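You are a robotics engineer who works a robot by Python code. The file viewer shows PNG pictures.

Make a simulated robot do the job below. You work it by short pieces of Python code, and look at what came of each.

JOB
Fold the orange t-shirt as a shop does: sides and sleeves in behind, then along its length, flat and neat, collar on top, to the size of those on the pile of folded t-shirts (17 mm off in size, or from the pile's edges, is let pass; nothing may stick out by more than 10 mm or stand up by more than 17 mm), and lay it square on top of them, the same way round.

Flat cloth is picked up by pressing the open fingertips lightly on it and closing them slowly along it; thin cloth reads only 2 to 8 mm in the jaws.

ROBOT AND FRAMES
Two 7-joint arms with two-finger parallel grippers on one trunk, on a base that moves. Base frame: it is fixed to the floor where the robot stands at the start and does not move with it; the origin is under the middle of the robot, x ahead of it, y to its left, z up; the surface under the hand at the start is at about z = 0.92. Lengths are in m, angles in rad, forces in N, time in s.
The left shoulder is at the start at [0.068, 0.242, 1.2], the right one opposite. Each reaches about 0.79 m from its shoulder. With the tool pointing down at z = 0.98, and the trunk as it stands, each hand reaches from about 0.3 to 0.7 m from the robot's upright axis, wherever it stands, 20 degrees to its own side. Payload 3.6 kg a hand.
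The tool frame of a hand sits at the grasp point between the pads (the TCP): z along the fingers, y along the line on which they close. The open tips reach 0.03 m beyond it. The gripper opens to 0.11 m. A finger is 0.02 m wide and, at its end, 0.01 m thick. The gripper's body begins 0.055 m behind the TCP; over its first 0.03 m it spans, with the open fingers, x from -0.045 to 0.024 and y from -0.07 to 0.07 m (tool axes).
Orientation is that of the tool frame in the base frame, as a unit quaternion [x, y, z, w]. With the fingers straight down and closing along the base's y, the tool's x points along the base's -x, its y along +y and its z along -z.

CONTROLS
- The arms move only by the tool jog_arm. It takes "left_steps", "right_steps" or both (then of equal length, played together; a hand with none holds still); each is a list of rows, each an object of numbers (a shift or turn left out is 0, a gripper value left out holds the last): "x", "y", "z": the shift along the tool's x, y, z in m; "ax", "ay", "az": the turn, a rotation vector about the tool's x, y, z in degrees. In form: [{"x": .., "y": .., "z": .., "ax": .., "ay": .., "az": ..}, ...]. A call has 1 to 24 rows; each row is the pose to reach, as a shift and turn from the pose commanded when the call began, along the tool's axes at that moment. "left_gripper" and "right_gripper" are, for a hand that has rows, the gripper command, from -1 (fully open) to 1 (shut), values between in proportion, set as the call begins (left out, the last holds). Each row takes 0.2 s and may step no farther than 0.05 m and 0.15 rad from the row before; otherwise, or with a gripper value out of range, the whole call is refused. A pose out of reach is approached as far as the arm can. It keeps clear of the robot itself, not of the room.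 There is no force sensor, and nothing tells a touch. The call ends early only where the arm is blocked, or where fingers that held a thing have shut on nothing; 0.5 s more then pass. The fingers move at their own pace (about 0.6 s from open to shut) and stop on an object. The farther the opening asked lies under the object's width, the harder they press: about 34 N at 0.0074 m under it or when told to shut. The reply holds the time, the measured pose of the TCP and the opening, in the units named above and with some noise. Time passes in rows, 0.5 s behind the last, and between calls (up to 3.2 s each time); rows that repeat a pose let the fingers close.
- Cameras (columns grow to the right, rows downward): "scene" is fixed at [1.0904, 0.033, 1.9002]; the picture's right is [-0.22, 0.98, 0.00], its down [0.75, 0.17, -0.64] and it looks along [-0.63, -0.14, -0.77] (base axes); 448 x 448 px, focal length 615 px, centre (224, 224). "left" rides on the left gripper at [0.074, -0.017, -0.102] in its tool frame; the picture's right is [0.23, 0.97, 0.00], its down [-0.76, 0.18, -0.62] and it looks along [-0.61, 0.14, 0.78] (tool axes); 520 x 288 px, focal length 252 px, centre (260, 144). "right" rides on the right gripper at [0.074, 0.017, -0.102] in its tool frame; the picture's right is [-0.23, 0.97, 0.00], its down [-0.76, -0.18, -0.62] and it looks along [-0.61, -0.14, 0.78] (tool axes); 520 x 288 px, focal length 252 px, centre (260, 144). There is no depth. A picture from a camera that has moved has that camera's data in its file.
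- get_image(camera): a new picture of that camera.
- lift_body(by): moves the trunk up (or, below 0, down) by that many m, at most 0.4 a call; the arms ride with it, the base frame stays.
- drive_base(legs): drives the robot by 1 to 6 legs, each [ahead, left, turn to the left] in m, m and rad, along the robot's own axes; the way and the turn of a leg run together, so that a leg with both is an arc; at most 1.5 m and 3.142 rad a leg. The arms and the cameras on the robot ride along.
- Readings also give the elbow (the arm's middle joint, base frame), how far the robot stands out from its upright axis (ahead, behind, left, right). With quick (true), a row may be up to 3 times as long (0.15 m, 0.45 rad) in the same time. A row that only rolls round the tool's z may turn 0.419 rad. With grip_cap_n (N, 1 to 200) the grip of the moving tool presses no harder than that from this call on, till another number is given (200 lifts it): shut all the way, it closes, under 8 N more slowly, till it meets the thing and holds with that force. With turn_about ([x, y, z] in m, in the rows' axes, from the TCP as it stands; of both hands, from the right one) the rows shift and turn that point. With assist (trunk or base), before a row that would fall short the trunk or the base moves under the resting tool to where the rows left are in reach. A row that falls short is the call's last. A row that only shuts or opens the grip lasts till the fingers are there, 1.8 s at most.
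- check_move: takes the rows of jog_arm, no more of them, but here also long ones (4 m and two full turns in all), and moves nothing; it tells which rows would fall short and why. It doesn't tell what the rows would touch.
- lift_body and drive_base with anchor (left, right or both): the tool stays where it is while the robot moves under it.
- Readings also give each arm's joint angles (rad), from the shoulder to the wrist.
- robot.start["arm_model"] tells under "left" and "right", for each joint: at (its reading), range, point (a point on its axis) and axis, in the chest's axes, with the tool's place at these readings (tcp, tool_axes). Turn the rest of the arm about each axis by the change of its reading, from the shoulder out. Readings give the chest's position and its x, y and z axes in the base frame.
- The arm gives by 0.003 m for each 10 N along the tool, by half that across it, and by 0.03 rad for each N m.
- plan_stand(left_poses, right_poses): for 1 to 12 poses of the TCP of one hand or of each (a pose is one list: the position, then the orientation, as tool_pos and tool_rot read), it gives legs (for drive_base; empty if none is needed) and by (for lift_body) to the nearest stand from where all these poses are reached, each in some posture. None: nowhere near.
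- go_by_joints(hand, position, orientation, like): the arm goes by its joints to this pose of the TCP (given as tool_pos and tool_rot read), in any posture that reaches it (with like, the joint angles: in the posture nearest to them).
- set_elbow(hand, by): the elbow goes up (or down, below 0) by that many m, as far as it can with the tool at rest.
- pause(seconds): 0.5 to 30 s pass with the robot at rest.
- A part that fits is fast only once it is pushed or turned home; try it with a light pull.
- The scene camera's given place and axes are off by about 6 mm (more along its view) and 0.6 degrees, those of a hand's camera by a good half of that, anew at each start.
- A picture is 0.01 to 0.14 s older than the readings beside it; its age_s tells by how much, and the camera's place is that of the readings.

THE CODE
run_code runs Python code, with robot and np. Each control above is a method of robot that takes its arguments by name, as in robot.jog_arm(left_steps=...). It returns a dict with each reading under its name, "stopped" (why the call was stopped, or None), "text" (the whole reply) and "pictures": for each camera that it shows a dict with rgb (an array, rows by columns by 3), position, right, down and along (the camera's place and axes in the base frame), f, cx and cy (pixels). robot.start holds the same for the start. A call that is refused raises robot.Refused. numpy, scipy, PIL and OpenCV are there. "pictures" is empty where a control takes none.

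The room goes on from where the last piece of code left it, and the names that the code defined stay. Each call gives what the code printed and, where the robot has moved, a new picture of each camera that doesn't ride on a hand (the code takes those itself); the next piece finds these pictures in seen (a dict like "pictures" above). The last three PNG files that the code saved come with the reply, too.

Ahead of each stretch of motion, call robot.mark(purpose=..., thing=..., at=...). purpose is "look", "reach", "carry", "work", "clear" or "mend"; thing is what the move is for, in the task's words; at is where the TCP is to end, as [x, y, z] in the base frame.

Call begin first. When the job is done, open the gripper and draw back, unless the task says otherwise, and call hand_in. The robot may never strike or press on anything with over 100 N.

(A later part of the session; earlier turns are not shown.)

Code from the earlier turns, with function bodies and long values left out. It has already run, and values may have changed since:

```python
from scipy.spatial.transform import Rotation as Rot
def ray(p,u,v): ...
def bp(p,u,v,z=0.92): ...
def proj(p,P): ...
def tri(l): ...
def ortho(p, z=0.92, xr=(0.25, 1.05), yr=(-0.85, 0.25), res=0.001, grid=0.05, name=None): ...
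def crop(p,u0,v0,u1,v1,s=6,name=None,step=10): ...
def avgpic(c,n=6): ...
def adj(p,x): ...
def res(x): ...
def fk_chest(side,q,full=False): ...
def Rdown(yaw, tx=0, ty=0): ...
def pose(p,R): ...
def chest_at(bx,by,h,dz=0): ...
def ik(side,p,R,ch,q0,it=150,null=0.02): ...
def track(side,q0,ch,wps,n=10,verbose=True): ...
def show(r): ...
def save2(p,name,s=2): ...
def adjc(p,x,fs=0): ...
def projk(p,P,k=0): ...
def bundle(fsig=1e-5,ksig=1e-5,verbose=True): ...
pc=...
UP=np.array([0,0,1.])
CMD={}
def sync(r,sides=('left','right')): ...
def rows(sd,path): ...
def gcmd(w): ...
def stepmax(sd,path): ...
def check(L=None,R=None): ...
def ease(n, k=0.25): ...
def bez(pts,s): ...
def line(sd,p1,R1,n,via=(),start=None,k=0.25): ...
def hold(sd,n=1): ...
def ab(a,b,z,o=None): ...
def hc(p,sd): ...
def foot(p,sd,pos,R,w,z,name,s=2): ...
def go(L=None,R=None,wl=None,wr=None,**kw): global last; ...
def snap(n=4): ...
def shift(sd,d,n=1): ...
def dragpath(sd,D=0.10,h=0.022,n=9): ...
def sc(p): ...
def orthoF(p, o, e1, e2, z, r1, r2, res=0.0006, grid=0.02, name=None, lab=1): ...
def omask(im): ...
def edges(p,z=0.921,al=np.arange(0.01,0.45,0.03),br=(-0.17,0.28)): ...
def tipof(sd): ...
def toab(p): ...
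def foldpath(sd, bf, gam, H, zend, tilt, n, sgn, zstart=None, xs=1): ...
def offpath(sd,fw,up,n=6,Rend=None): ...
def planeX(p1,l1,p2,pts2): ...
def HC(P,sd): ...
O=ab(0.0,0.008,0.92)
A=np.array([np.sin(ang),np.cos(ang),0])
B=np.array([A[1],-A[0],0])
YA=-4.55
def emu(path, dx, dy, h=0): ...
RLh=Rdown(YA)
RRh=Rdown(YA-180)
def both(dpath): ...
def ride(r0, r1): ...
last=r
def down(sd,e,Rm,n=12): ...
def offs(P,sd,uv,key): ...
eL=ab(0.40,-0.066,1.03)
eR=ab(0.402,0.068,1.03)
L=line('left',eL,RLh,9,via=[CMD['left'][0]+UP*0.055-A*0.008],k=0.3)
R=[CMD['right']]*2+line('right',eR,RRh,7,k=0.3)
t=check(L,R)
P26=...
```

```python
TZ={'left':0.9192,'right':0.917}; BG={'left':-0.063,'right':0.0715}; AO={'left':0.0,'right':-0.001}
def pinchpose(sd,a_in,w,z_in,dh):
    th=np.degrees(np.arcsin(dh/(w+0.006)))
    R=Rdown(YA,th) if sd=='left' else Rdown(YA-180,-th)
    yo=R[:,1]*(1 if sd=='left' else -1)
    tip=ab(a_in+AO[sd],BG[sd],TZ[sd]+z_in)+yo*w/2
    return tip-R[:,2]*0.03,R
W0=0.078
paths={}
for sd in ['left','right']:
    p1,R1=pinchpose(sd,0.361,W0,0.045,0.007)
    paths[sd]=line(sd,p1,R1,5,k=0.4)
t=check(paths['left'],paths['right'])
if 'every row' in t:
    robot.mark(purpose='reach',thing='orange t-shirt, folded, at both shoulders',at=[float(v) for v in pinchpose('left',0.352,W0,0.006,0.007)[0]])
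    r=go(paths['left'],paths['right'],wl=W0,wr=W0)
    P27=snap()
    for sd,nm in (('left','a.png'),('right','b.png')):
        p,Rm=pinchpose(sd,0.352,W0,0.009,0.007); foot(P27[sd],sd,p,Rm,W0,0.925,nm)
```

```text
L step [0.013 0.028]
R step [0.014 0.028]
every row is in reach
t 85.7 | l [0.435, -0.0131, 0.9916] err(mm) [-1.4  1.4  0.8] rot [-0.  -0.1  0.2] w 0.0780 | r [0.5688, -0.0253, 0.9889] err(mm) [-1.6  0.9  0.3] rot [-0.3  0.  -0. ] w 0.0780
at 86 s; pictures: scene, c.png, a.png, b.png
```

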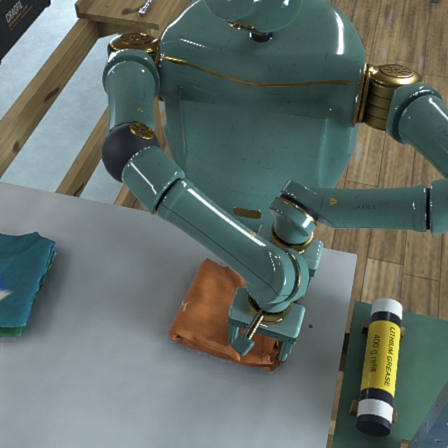

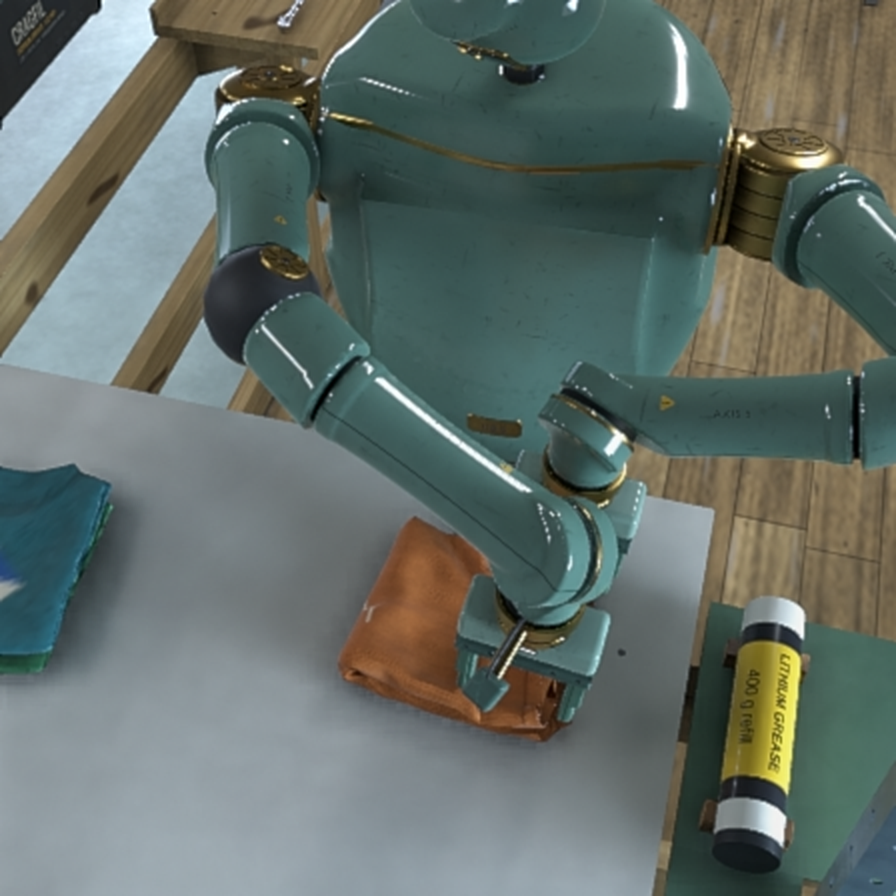

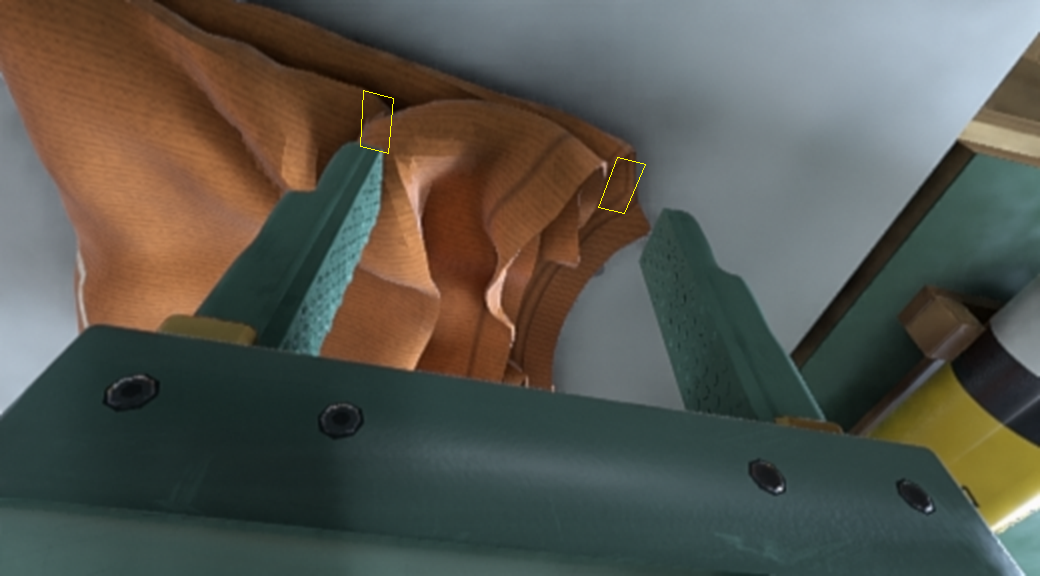

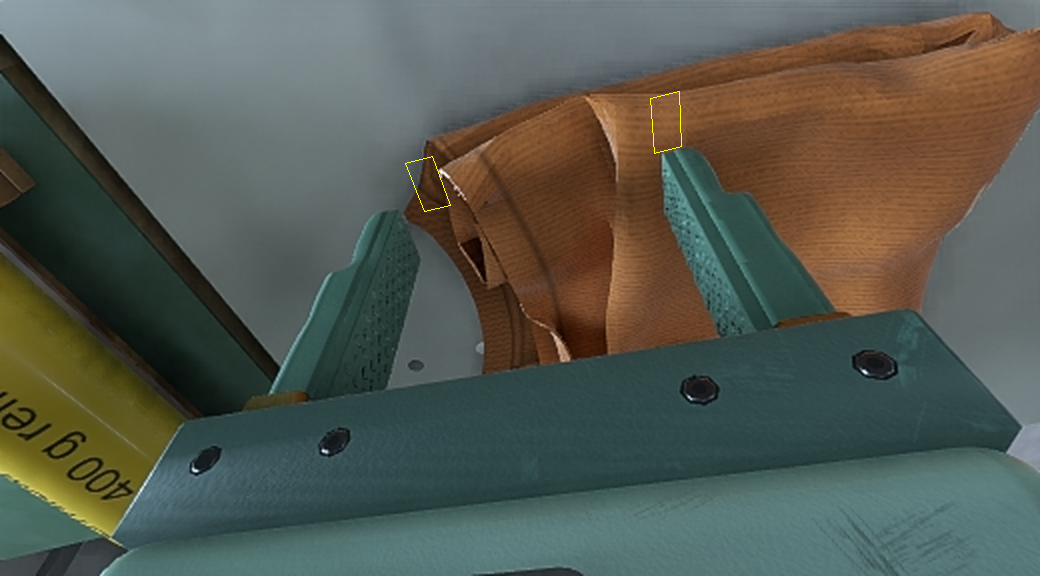

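```python
BG={'left':-0.0585,'right':0.0685}; AO={'left':0.0,'right':-0.002}
seq=[(0.361,0.039),(0.361,0.031),(0.358,0.024),(0.353,0.019),(0.351,0.013),(0.351,0.008),(0.351,0.0055)]
L=[pinchpose('left',a,W0,z,0.007) for a,z in seq]; R=[pinchpose('right',a,W0,z,0.007) for a,z in seq]
t=check(L,R)
if 'every row' in t:
    r=go(L,R)
    P28=snap()
```

```text
L step [0.008 0.   ]
R step [0.008 0.   ]
every row is in reach
t 87.5 | l [0.439, -0.0235, 0.9551] err(mm) [-1.1  1.3  3.8] rot [-0.3 -0.3  0.2] w 0.0780 | r [0.5652, -0.0362, 0.9516] err(mm) [-1.3  0.7  2.5] rot [-0.2  0.   0.1] w 0.0780
at 88 s; pictures: scene, a.png, b.png, c.png
```

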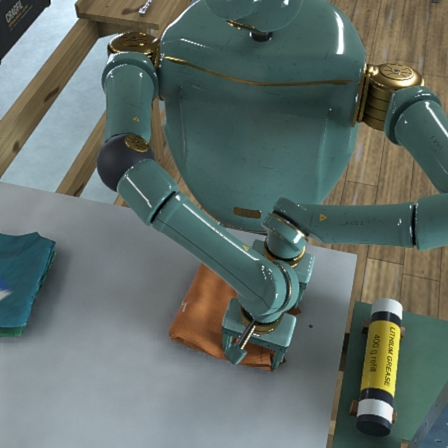

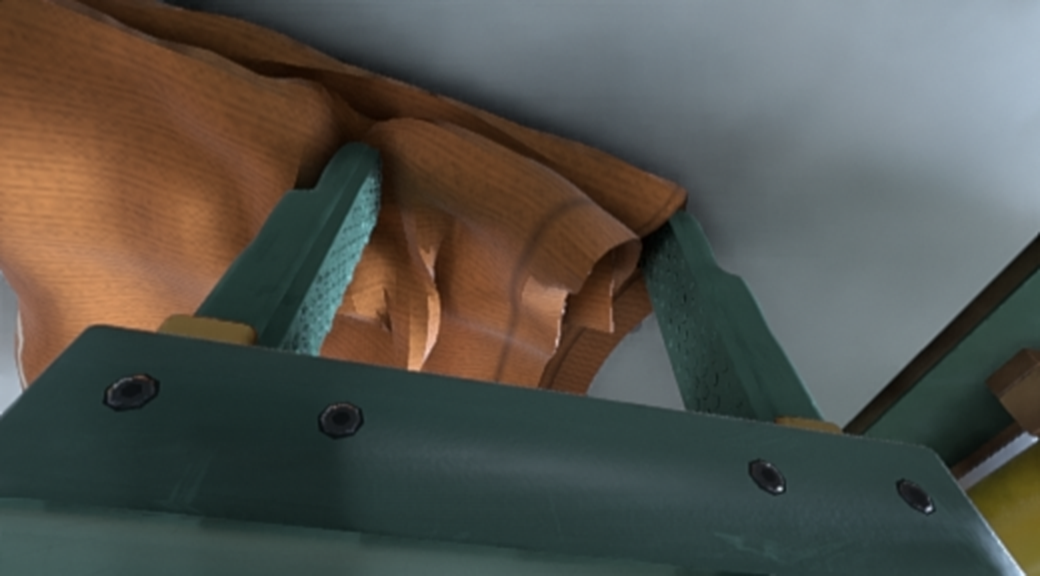

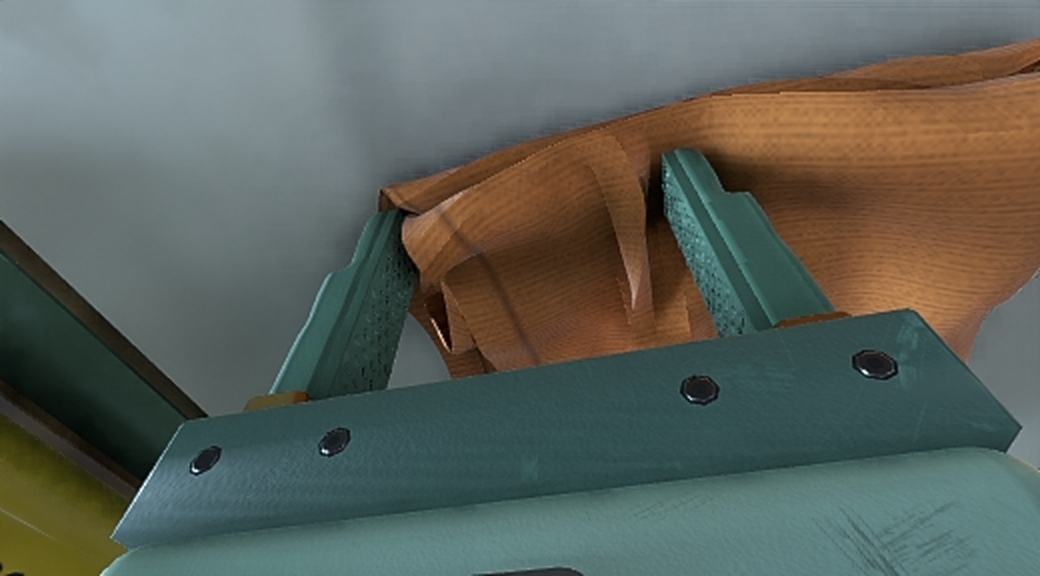

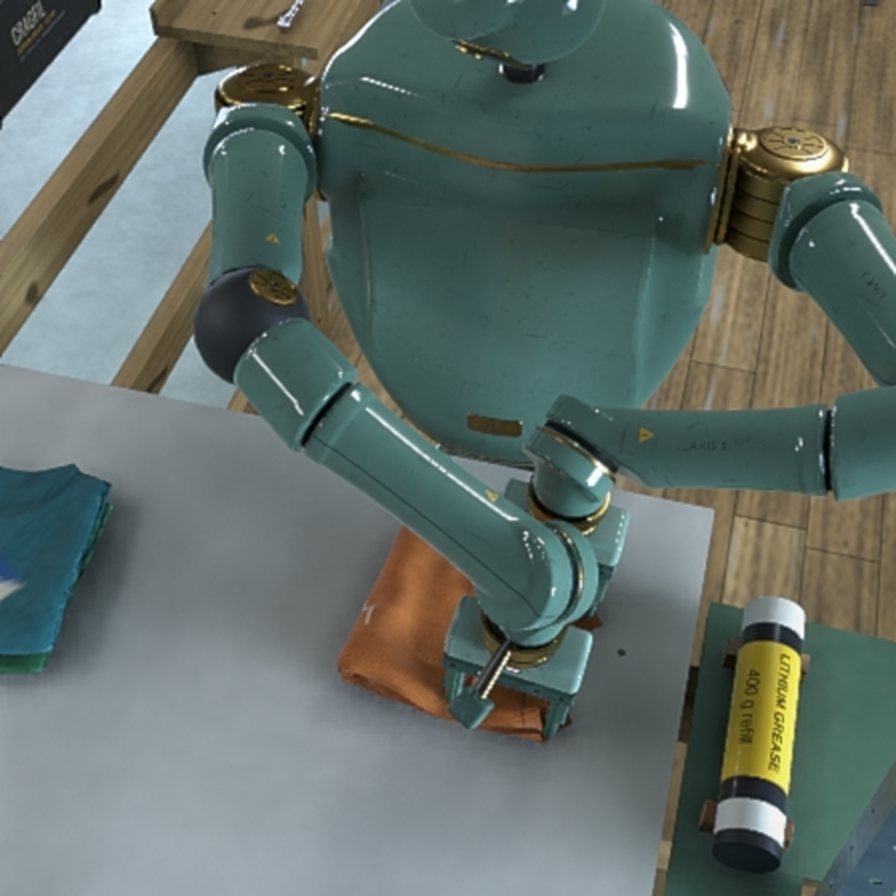

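```python
robot.mark(purpose='work',thing='orange t-shirt, pinch all layers at both shoulders',at=[float(v) for v in pinchpose('left',0.351,0.016,0.0055,0.006)[0]])
for w in (0.064,0.050,0.037):
    r=go([pinchpose('left',0.351,w,0.0058,0.0076)],[pinchpose('right',0.351,w,0.005,0.007)],wl=w,wr=w)
P29=snap()
```

```text
t 88.4 | l [0.4379, -0.0297, 0.955] err(mm) [-1.7  1.4  3.7] rot [ 0.3 -0.4  0.2] w 0.0620 | r [0.5646, -0.0423, 0.951] err(mm) [-1.4  1.1  2.4] rot [0.1 0.  0.1] w 0.0632
t 89.2 | l [0.4381, -0.0361, 0.9551] err(mm) [-1.   1.2  3.8] rot [ 0.5 -0.1  0.4] w 0.0488 | r [0.5638, -0.049, 0.9514] err(mm) [-1.7  0.7  2.8] rot [ 0.1 -0.1 -0.2] w 0.0495
t 90.2 | l [0.4376, -0.0412, 0.9554] err(mm) [-1.1  1.4  4.1] rot [ 0.3 -0.4  0.1] w 0.0367 | r [0.5636, -0.0542, 0.9512] err(mm) [-1.5  0.9  2.6] rot [ 0.2  0.3 -0.1] w 0.0371
at 90 s; pictures: scene, a.png, b.png, c.png
```

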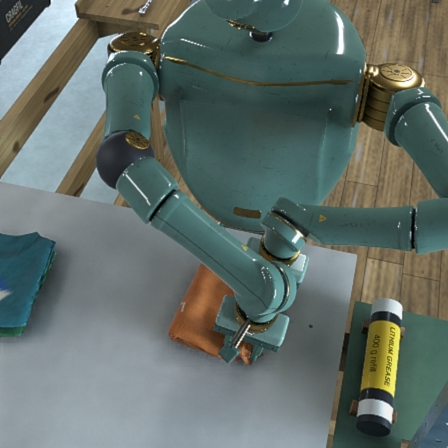

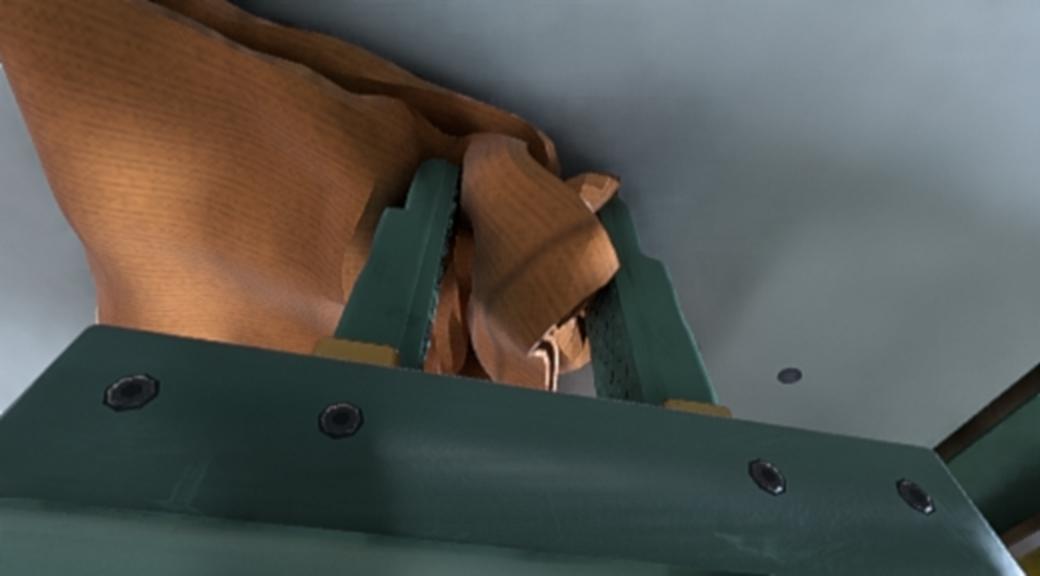

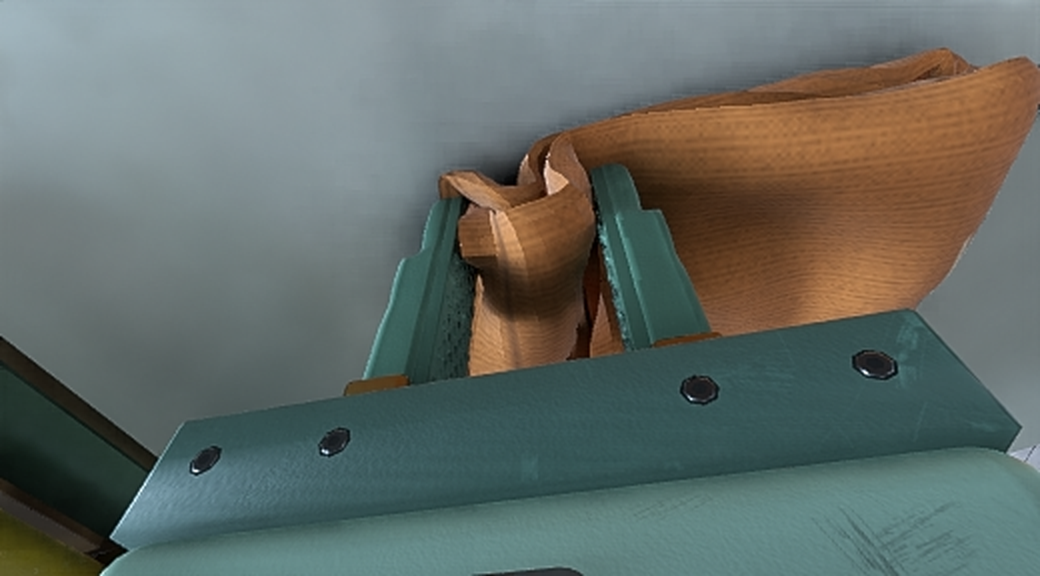

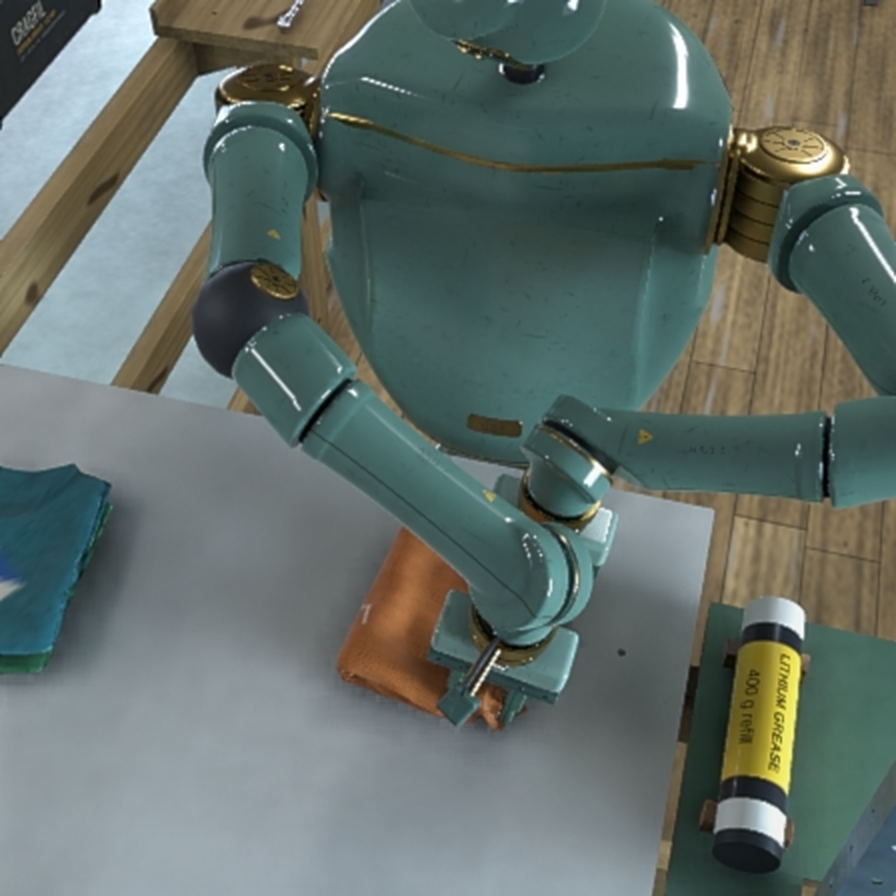

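```python
w=0.025
r=go([pinchpose('left',0.351,w,0.0058,0.0072)],[pinchpose('right',0.351,w,0.005,0.0067)],wl=w,wr=w)
w=0.015
r=go([pinchpose('left',0.351,w,0.0052,0.0055)]*2,[pinchpose('right',0.351,w,0.0044,0.0052)]*2,wl=0,wr=0)
P30=snap()
```

```text
t 90.9 | l [0.4376, -0.0453, 0.955] err(mm) [-0.7  1.7  3.7] rot [ 0.5 -0.3  0.2] w 0.0250 | r [0.5625, -0.0584, 0.9514] err(mm) [-2.2  1.1  2.8] rot [-0.  -0.  -0.1] w 0.0254
t 92.1 | l [0.4375, -0.0498, 0.9558] err(mm) [-0.5  1.2  4.4] rot [-0.4 -0.3  0.2] w 0.0097 | r [0.5622, -0.0626, 0.952] err(mm) [-2.2  0.9  3.4] rot [-0.   0.4 -0. ] w 0.0121
at 92 s; pictures: scene, a.png, b.png, c.png
```

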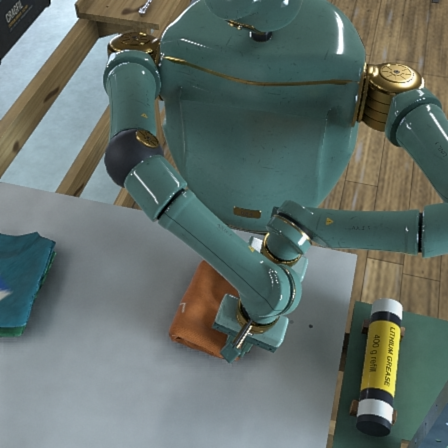

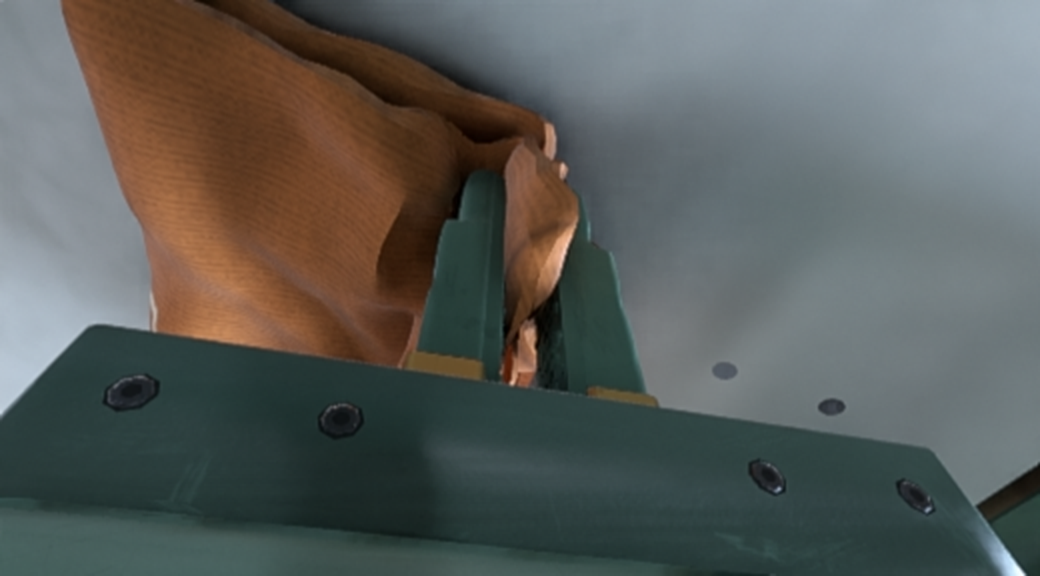

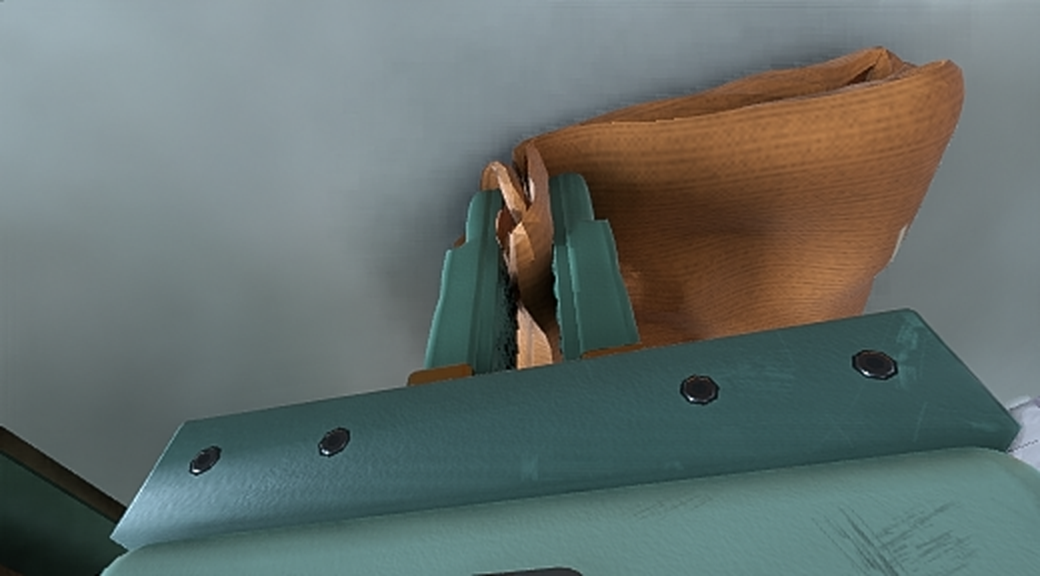

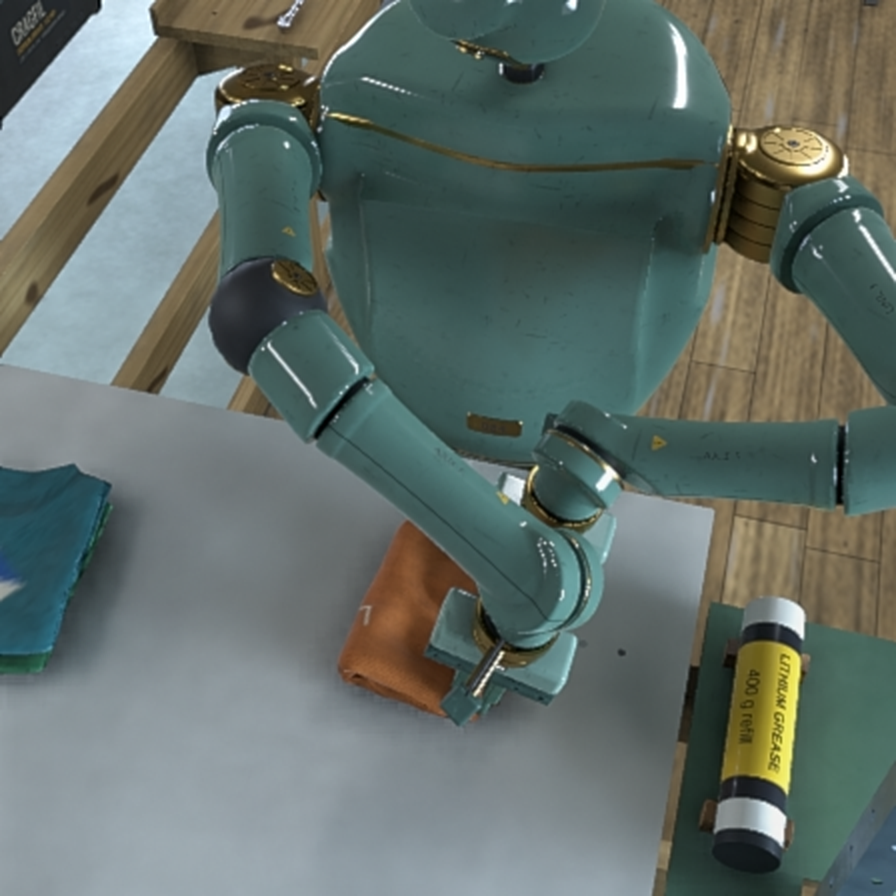

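```python
def tippath(sd,dpts,R1,n,k=0.3):
    t0=tipof(sd); R0=CMD[sd][1]; rv=Rot.from_matrix(R0.T@R1).as_rotvec(); out=[]
    for s in ease(n,k):
        Rm=R0@Rot.from_rotvec(rv*s).as_matrix(); out.append((t0+bez(dpts,s)-Rm[:,2]*0.03,Rm))
    return out
dpts=[np.zeros(3),UP*0.06,UP*0.13-A*0.05,UP*0.195-A*0.11]
L=tippath('left',dpts,RLh,14); R=tippath('right',dpts,RRh,14)
t=check(L,R)
if 'every row' in t:
    robot.mark(purpose='carry',thing='orange t-shirt, folded, to the pile',at=[0.497,-0.481,1.015])
    r=go(L,R); show(r)
    P31=snap()
```

```text
L step [0.026 0.027]
R step [0.026 0.026]
every row is in reach
t 95.4 | l [0.4276, -0.1678, 1.1475] err(mm) [-1.1  0.7  0.1] rot [-0.1  0.   0.3] w 0.0094 | r [0.5537, -0.1801, 1.1458] err(mm) [-1.4  0.4  1.3] rot [-0.3  0.4  0.1] w 0.0113
time_s 95.4
left_tool_pos [0.4276, -0.1678, 1.1475]
left_tool_rot [0.037, 0.999, -0.001, 0.0]
left_gripper_width 0.0094
left_joint angles [2.29, 0.052, -1.689, 1.74, 2.649, -1.688, 2.04]
left_elbow [0.411, 0.12, 1.3691]
right_tool_pos [0.5537, -0.1801, 1.1458]
right_tool_rot [0.999, -0.039, -0.003, 0.003]
right_gripper_width 0.0113
right_joint angles [2.278, 0.339, -1.906, 1.597, -1.574, 1.758, 0.672]
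right_elbow [0.4099, -0.4291, 1.3559]
robot x, y, heading [0.0797, -0.1128, -0.002]
chest position [0.1297, -0.11, 1.202]
stopped None
at 96 s; pictures: scene, a.png, b.png, c.png
```

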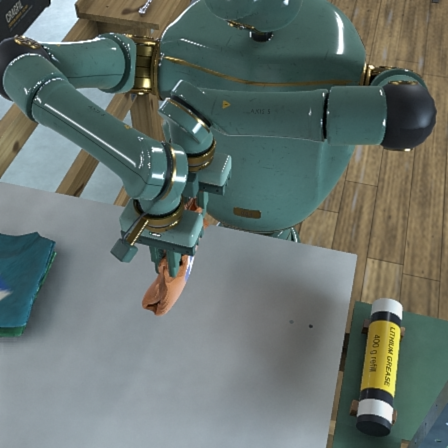

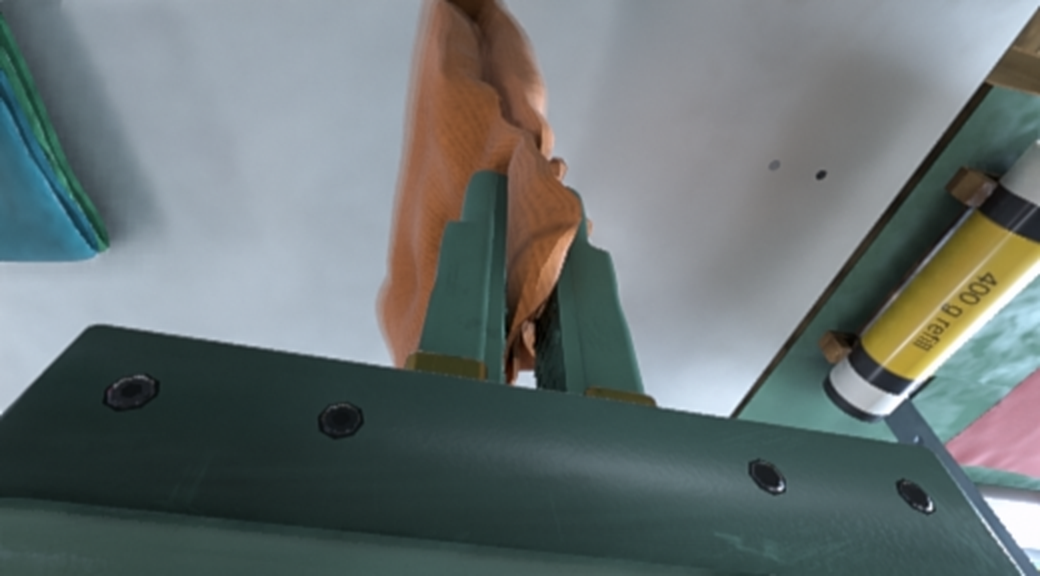

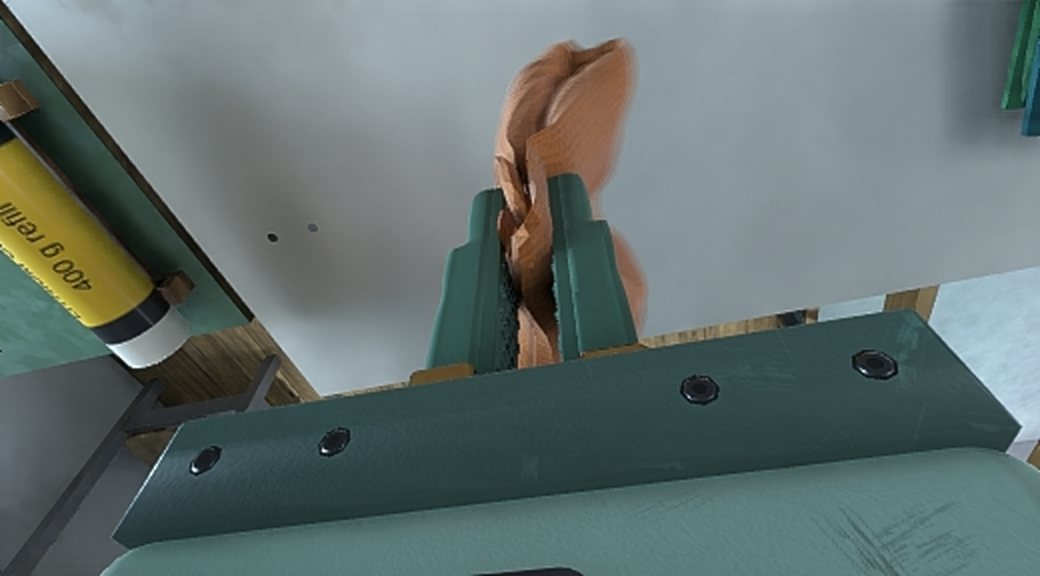

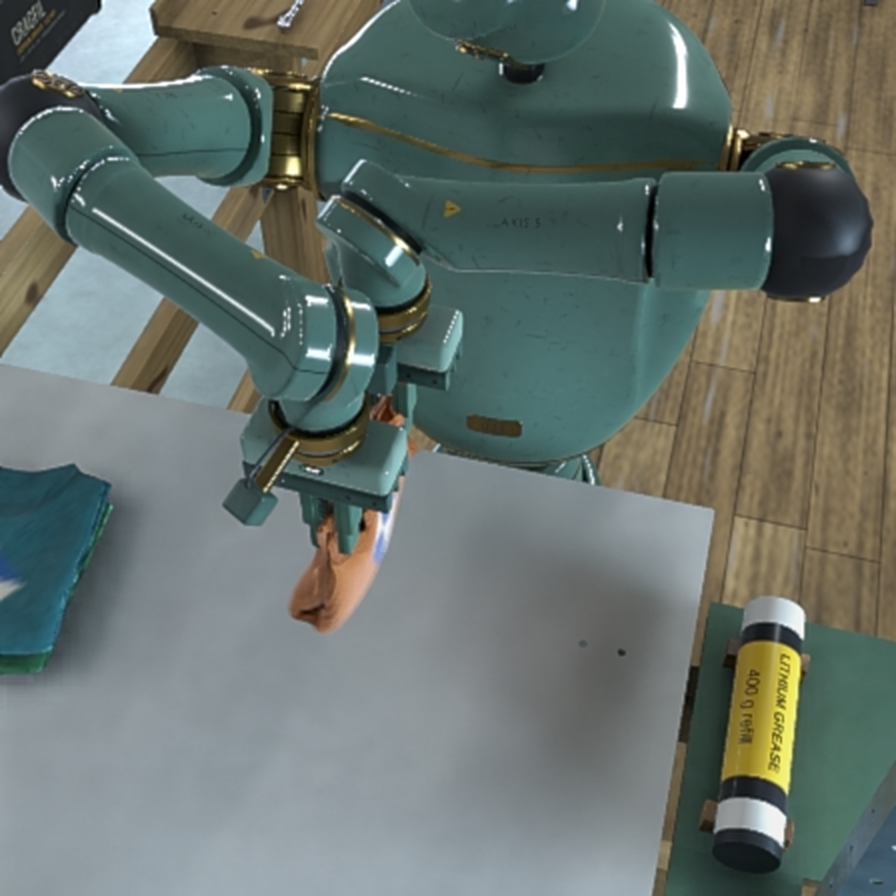

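```python
X,e=tri([(hc(P31['right'],'right'),285,21),(sc(P31['scene']),162,316)]);print(toab(X).round(3),e)
X,e=tri([(hc(P31['right'],'right'),311,19),(sc(P31['scene']),148,309)]);print(toab(X).round(3),e)
print(toab(tipof('left')),toab(tipof('right')))
if X[2]>0.975:
    prev=last
    r=robot.drive_base(legs=[[-0.018,-0.285,0.0]]); last=r; show(r); print(r['stands out'])
    for sd in ['left','right']:
        dR=Rot.from_euler('z',r['robot x, y, heading'][2]-prev['robot x, y, heading'][2]).as_matrix()
        CMD[sd]=(CMD[sd][0]+np.array(r[sd+'_tool_pos'])-np.array(prev[sd+'_tool_pos']),dR@CMD[sd][1])
    P32=snap()
```

```text
[0.225 0.08  0.993] [array([-3.3,  4.4]), array([-2.6,  1. ])]
[0.202 0.081 1.008] [array([-3.3,  3.2]), array([-2.1,  0.5])]
[ 0.2482382  -0.0585      1.11743571] [0.24626643 0.0685     1.11454286]
time_s 100.0
left_tool_pos [0.4116, -0.4509, 1.1473]
left_tool_rot [0.033, 0.999, 0.0, 0.0]
left_gripper_width 0.0094
left_joint angles [2.29, 0.052, -1.689, 1.74, 2.649, -1.686, 2.04]
left_elbow [0.3929, -0.1629, 1.369]
right_tool_pos [0.5379, -0.4621, 1.1454]
right_tool_rot [0.999, -0.036, 0.0, -0.001]
right_gripper_width 0.0113
right_joint angles [2.276, 0.346, -1.902, 1.604, -1.576, 1.747, 0.679]
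right_elbow [0.3958, -0.714, 1.355]
robot x, y, heading [0.0644, -0.3933, 0.008]
chest position [0.113, -0.3954, 1.2017]
stopped None
[0.57, 0.33, 0.3, 0.39]
at 101 s; pictures: scene, a.png, b.png, c.png
```

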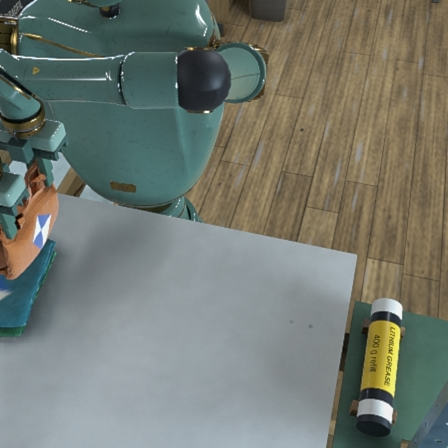

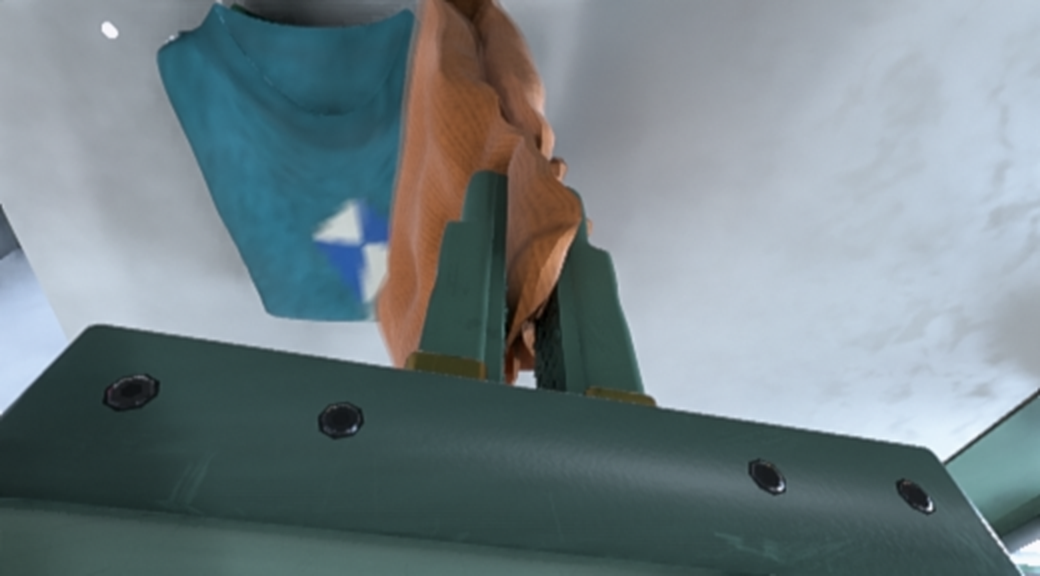

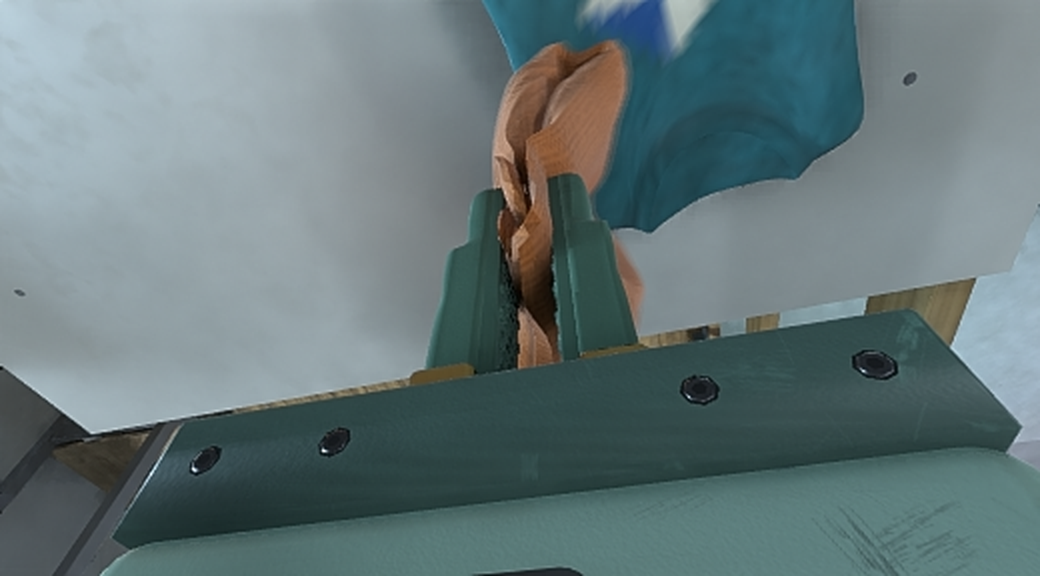

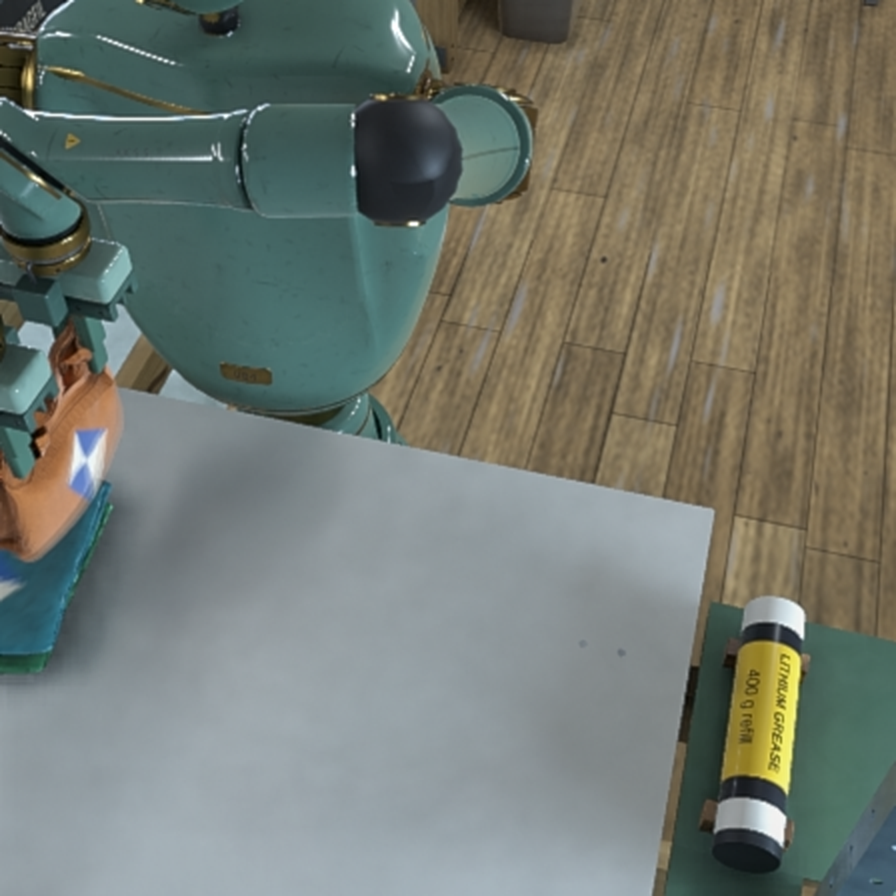

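```python
for sd,l in (('left',[('w1',(55,15)),('pctr',(181.5,122)),('pcol2',(108.5,2.5))]),('right',[('w1',(455,39.5)),('pcol',(325,116)),('pcol2',(399,89.5))])):
    print(sd,[(k,offs(P32,sd,uv,k)[:2].round(4)) for k,uv in l])
TH=7.8; PA=np.array([np.cos(np.radians(TH)),np.sin(np.radians(TH)),0]); PB=np.array([-PA[1],PA[0],0])
def uv3(u,v,z): p=PA*u+PB*v; p[2]=z; return p
def touv(p): return np.array([p@PA,p@PB,p[2]])
for n,p in pc.items(): print(n,touv(p).round(4))
tL,tR=tipof('left'),tipof('right'); mid0=(tL+tR)/2; dLR=tR-tL; print(touv(mid0),np.linalg.norm(dLR[:2]),np.degrees(np.arctan2(dLR[1],dLR[0])))
RL0,RR0=CMD['left'][1],CMD['right'][1]
yaw0=np.degrees(np.arctan2(RL0[1,1],RL0[0,1])); print(yaw0)
def pair(mid,dyaw,tilt):
    Rz=Rot.from_euler('z',dyaw,degrees=True).as_matrix(); out=[]
    for t0,R0,sg in ((tL,RL0,-1),(tR,RR0,1)):
        Rm=Rz@R0@Rot.from_rotvec([sg*np.radians(tilt),0,0]).as_matrix()
        out.append((mid+Rz@(t0-mid0)-Rm[:,2]*0.03,Rm))
    return out
DY=TH-yaw0; VC=-0.6093
m1=uv3(0.562,VC,1.098)
pp=[pair(bez([mid0,(mid0+m1)/2+UP*0.015,m1],s),DY*s,22*s) for s in ease(16,0.25)]
L=[p[0] for p in pp];R=[p[1] for p in pp]; print(L[-1][1][:,2].round(2),R[-1][1][:,2].round(2))
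check(L,R)
lay=[pair(uv3(u,VC,z),DY,tl) for u,z,tl in [(0.562,1.098,22),(0.50,1.062,20),(0.454,1.022,12),(0.436,0.982,0),(0.31,0.975,0),(0.31,1.03,0)]]
check(L[::3]+[p[0] for p in lay],R[::3]+[p[1] for p in lay])
```

```text
left [('w1', array([0.0026, 0.0033])), ('pctr', array([0.002 , 0.0024])), ('pcol2', array([0.0006, 0.003 ]))]
right [('w1', array([-0.0015,  0.002 ])), ('pcol', array([-0.0053,  0.0035])), ('pcol2', array([-0.0029,  0.0033]))]
c1 [ 0.3262 -0.5584  0.9487]
c2 [ 0.3271 -0.6591  0.948 ]
hemL [ 0.3459 -0.5181  0.943 ]
shL [ 0.3561 -0.5201  0.95  ]
fL [ 0.5477 -0.5208  0.946 ]
fR [ 0.5444 -0.6944  0.946 ]
fM [ 0.5505 -0.6104  0.947 ]
shR [ 0.3535 -0.6994  0.947 ]
mR [ 0.4344 -0.6987  0.947 ]
mL [ 0.4332 -0.5201  0.947 ]
[ 0.40953957 -0.5174234   1.11568929] 0.12711501272018988 -4.93735633217119
86.02295779513082
[ 0.37  0.05 -0.93] [ 0.37  0.05 -0.93]
L step [0.019 0.118]
R step [0.017 0.118]
every row is in reach
L step [0.126 0.354]
R step [0.126 0.354]
every row is in reach
at 102 s; pictures: scene
```

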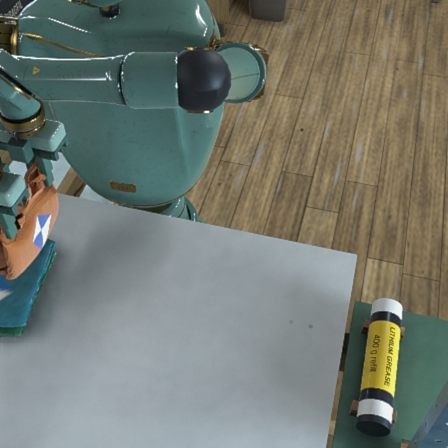

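```python
VC=-0.611; m1=uv3(0.562,VC,1.098)
pp=[pair(bez([mid0,(mid0+m1)/2+UP*0.015,m1],s),DY*s,22*s) for s in ease(16,0.25)]
L=[p[0] for p in pp];R=[p[1] for p in pp]
r=go(L,R); show(r)
P33=snap(2)
```

```text
t 105.6 | l [0.6201, -0.4657, 1.1273] err(mm) [-0.9  1.8 -0.1] rot [-0.1 -0.2  0.3] w 0.0090 | r [0.6343, -0.5919, 1.1255] err(mm) [-1.9  1.8  1.2] rot [ 0.1 -0.2 -0.2] w 0.0109
time_s 105.6
left_tool_pos [0.6201, -0.4657, 1.1273]
left_tool_rot [0.643, 0.741, 0.145, 0.127]
left_gripper_width 0.009
left_joint angles [1.852, -0.12, -1.41, 1.127, 1.958, -2.07, 0.469]
left_elbow [0.433, -0.2161, 1.2469]
right_tool_pos [0.6343, -0.5919, 1.1255]
right_tool_rot [0.738, -0.646, 0.126, -0.145]
right_gripper_width 0.0109
right_joint angles [2.208, 0.702, -1.941, 1.696, -1.908, 1.457, 1.998]
right_elbow [0.3659, -0.8139, 1.3121]
robot x, y, heading [0.0644, -0.393, 0.008]
chest position [0.1137, -0.3945, 1.2012]
stopped None
at 106 s; pictures: scene, a.png, b.png, c.png
```

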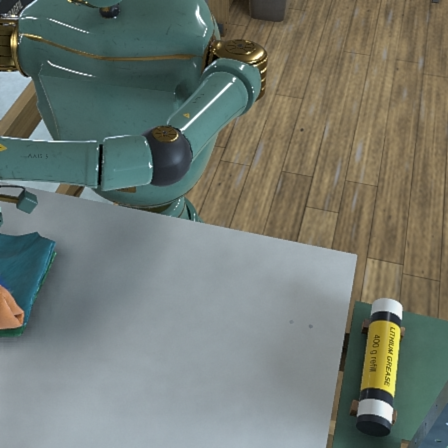

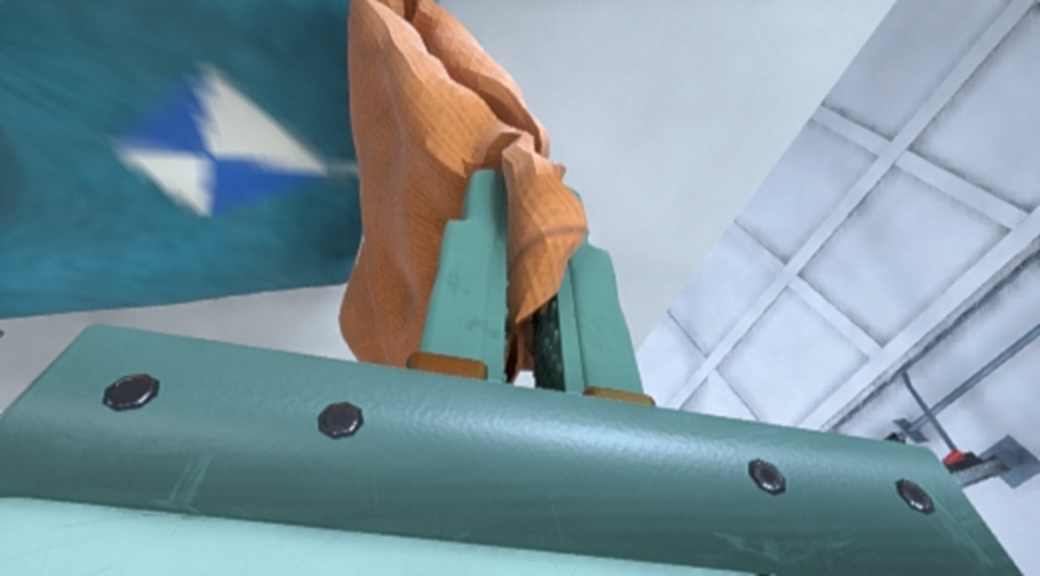

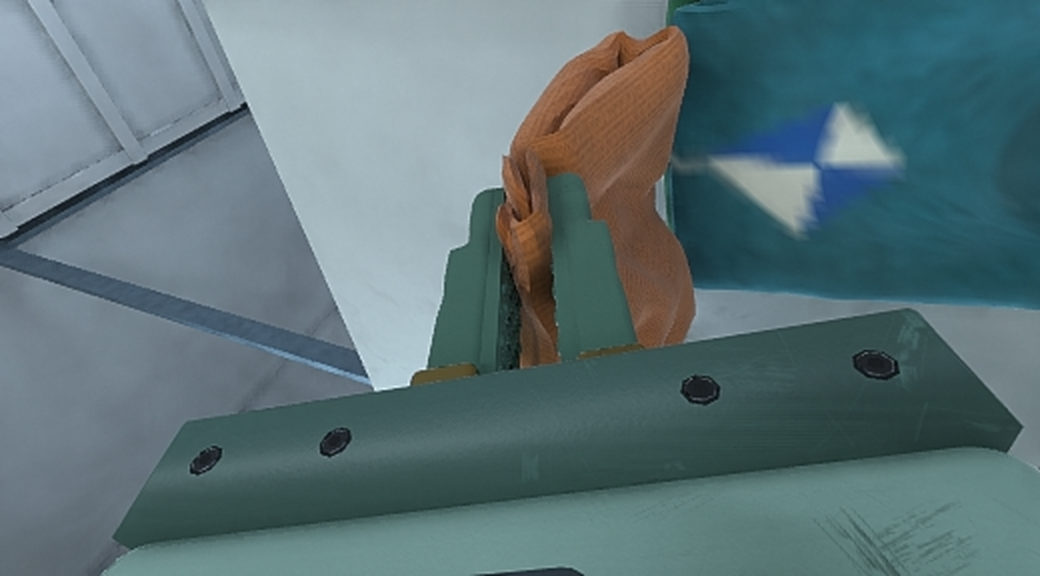

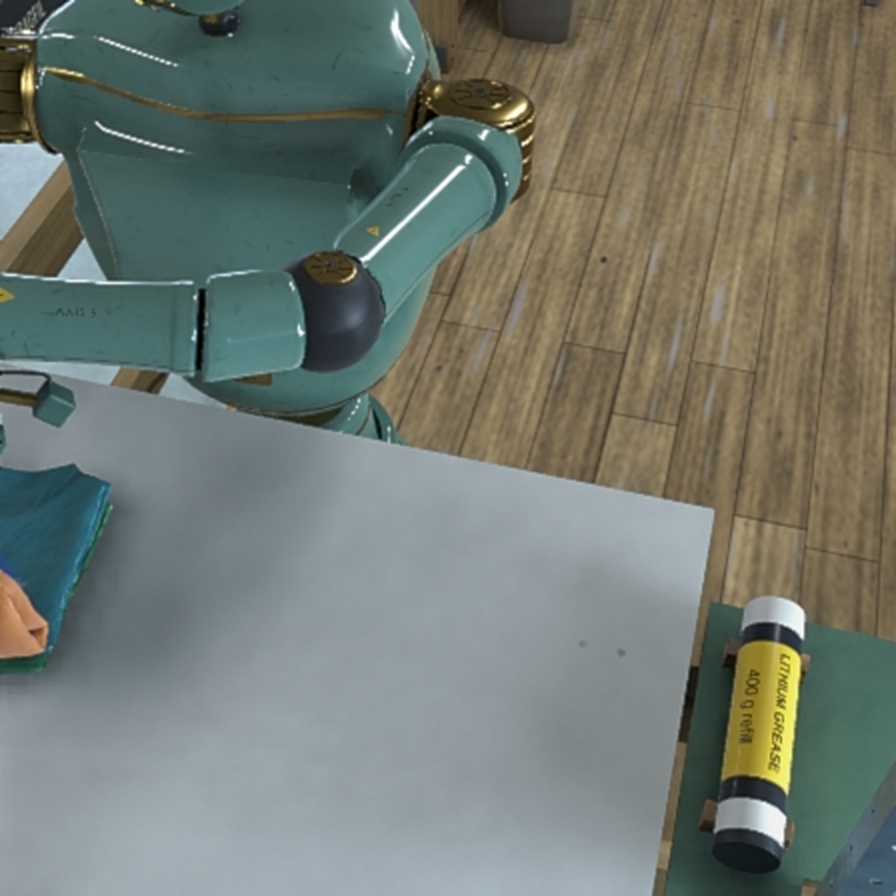

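```python
print(touv(bp(hc(P33['right'],'right'),325,18,0.98)),touv(bp(sc(P33['scene']),21,324,0.98)))
ctrl=[np.array([0.562,1.098]),np.array([0.556,1.045]),np.array([0.475,1.07]),np.array([0.442,0.990])]
pp=[]
for s in ease(14,0.3):
    u,z=bez(ctrl,s); pp.append(pair(uv3(u,VC,z),DY,22*(1-s**2)+6*s**2)); print(round(u,3),round(z,3),round(float(np.hypot(u-0.555,z-0.955)),3),end=' | ')
L=[p[0] for p in pp];R=[p[1] for p in pp]
t=check(L,R)
if 'every row' in t:
    robot.mark(purpose='carry',thing='orange t-shirt, folded, onto the pile',at=[float(v) for v in L[-1][0]])
    r=go(L,R)
    P34=snap()
```

```text
[ 0.54432369 -0.6875975   0.98      ] [ 0.55656597 -0.51597909  0.98      ]
0.562 1.096 0.141 | 0.561 1.091 0.136 | 0.557 1.083 0.128 | 0.551 1.075 0.12 | 0.54 1.067 0.113 | 0.527 1.06 0.109 | 0.512 1.054 0.108 | 0.496 1.047 0.109 | 0.481 1.038 0.112 | 0.466 1.026 0.114 | 0.454 1.013 0.116 | 0.447 1.001 0.117 | 0.443 0.993 0.118 | 0.442 0.99 0.118 | L step [0.018 0.043]
R step [0.018 0.043]
every row is in reach
t 108.9 | l [0.5089, -0.4816, 1.0218] err(mm) [-1.3  1.1  0.4] rot [ 0.2 -0.4  0.4] w 0.0090 | r [0.5235, -0.6071, 1.0194] err(mm) [-1.8  1.8  1.1] rot [-0.  -0.7 -0.1] w 0.0105
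at 110 s; pictures: scene, a.png, b.png, c.png
```

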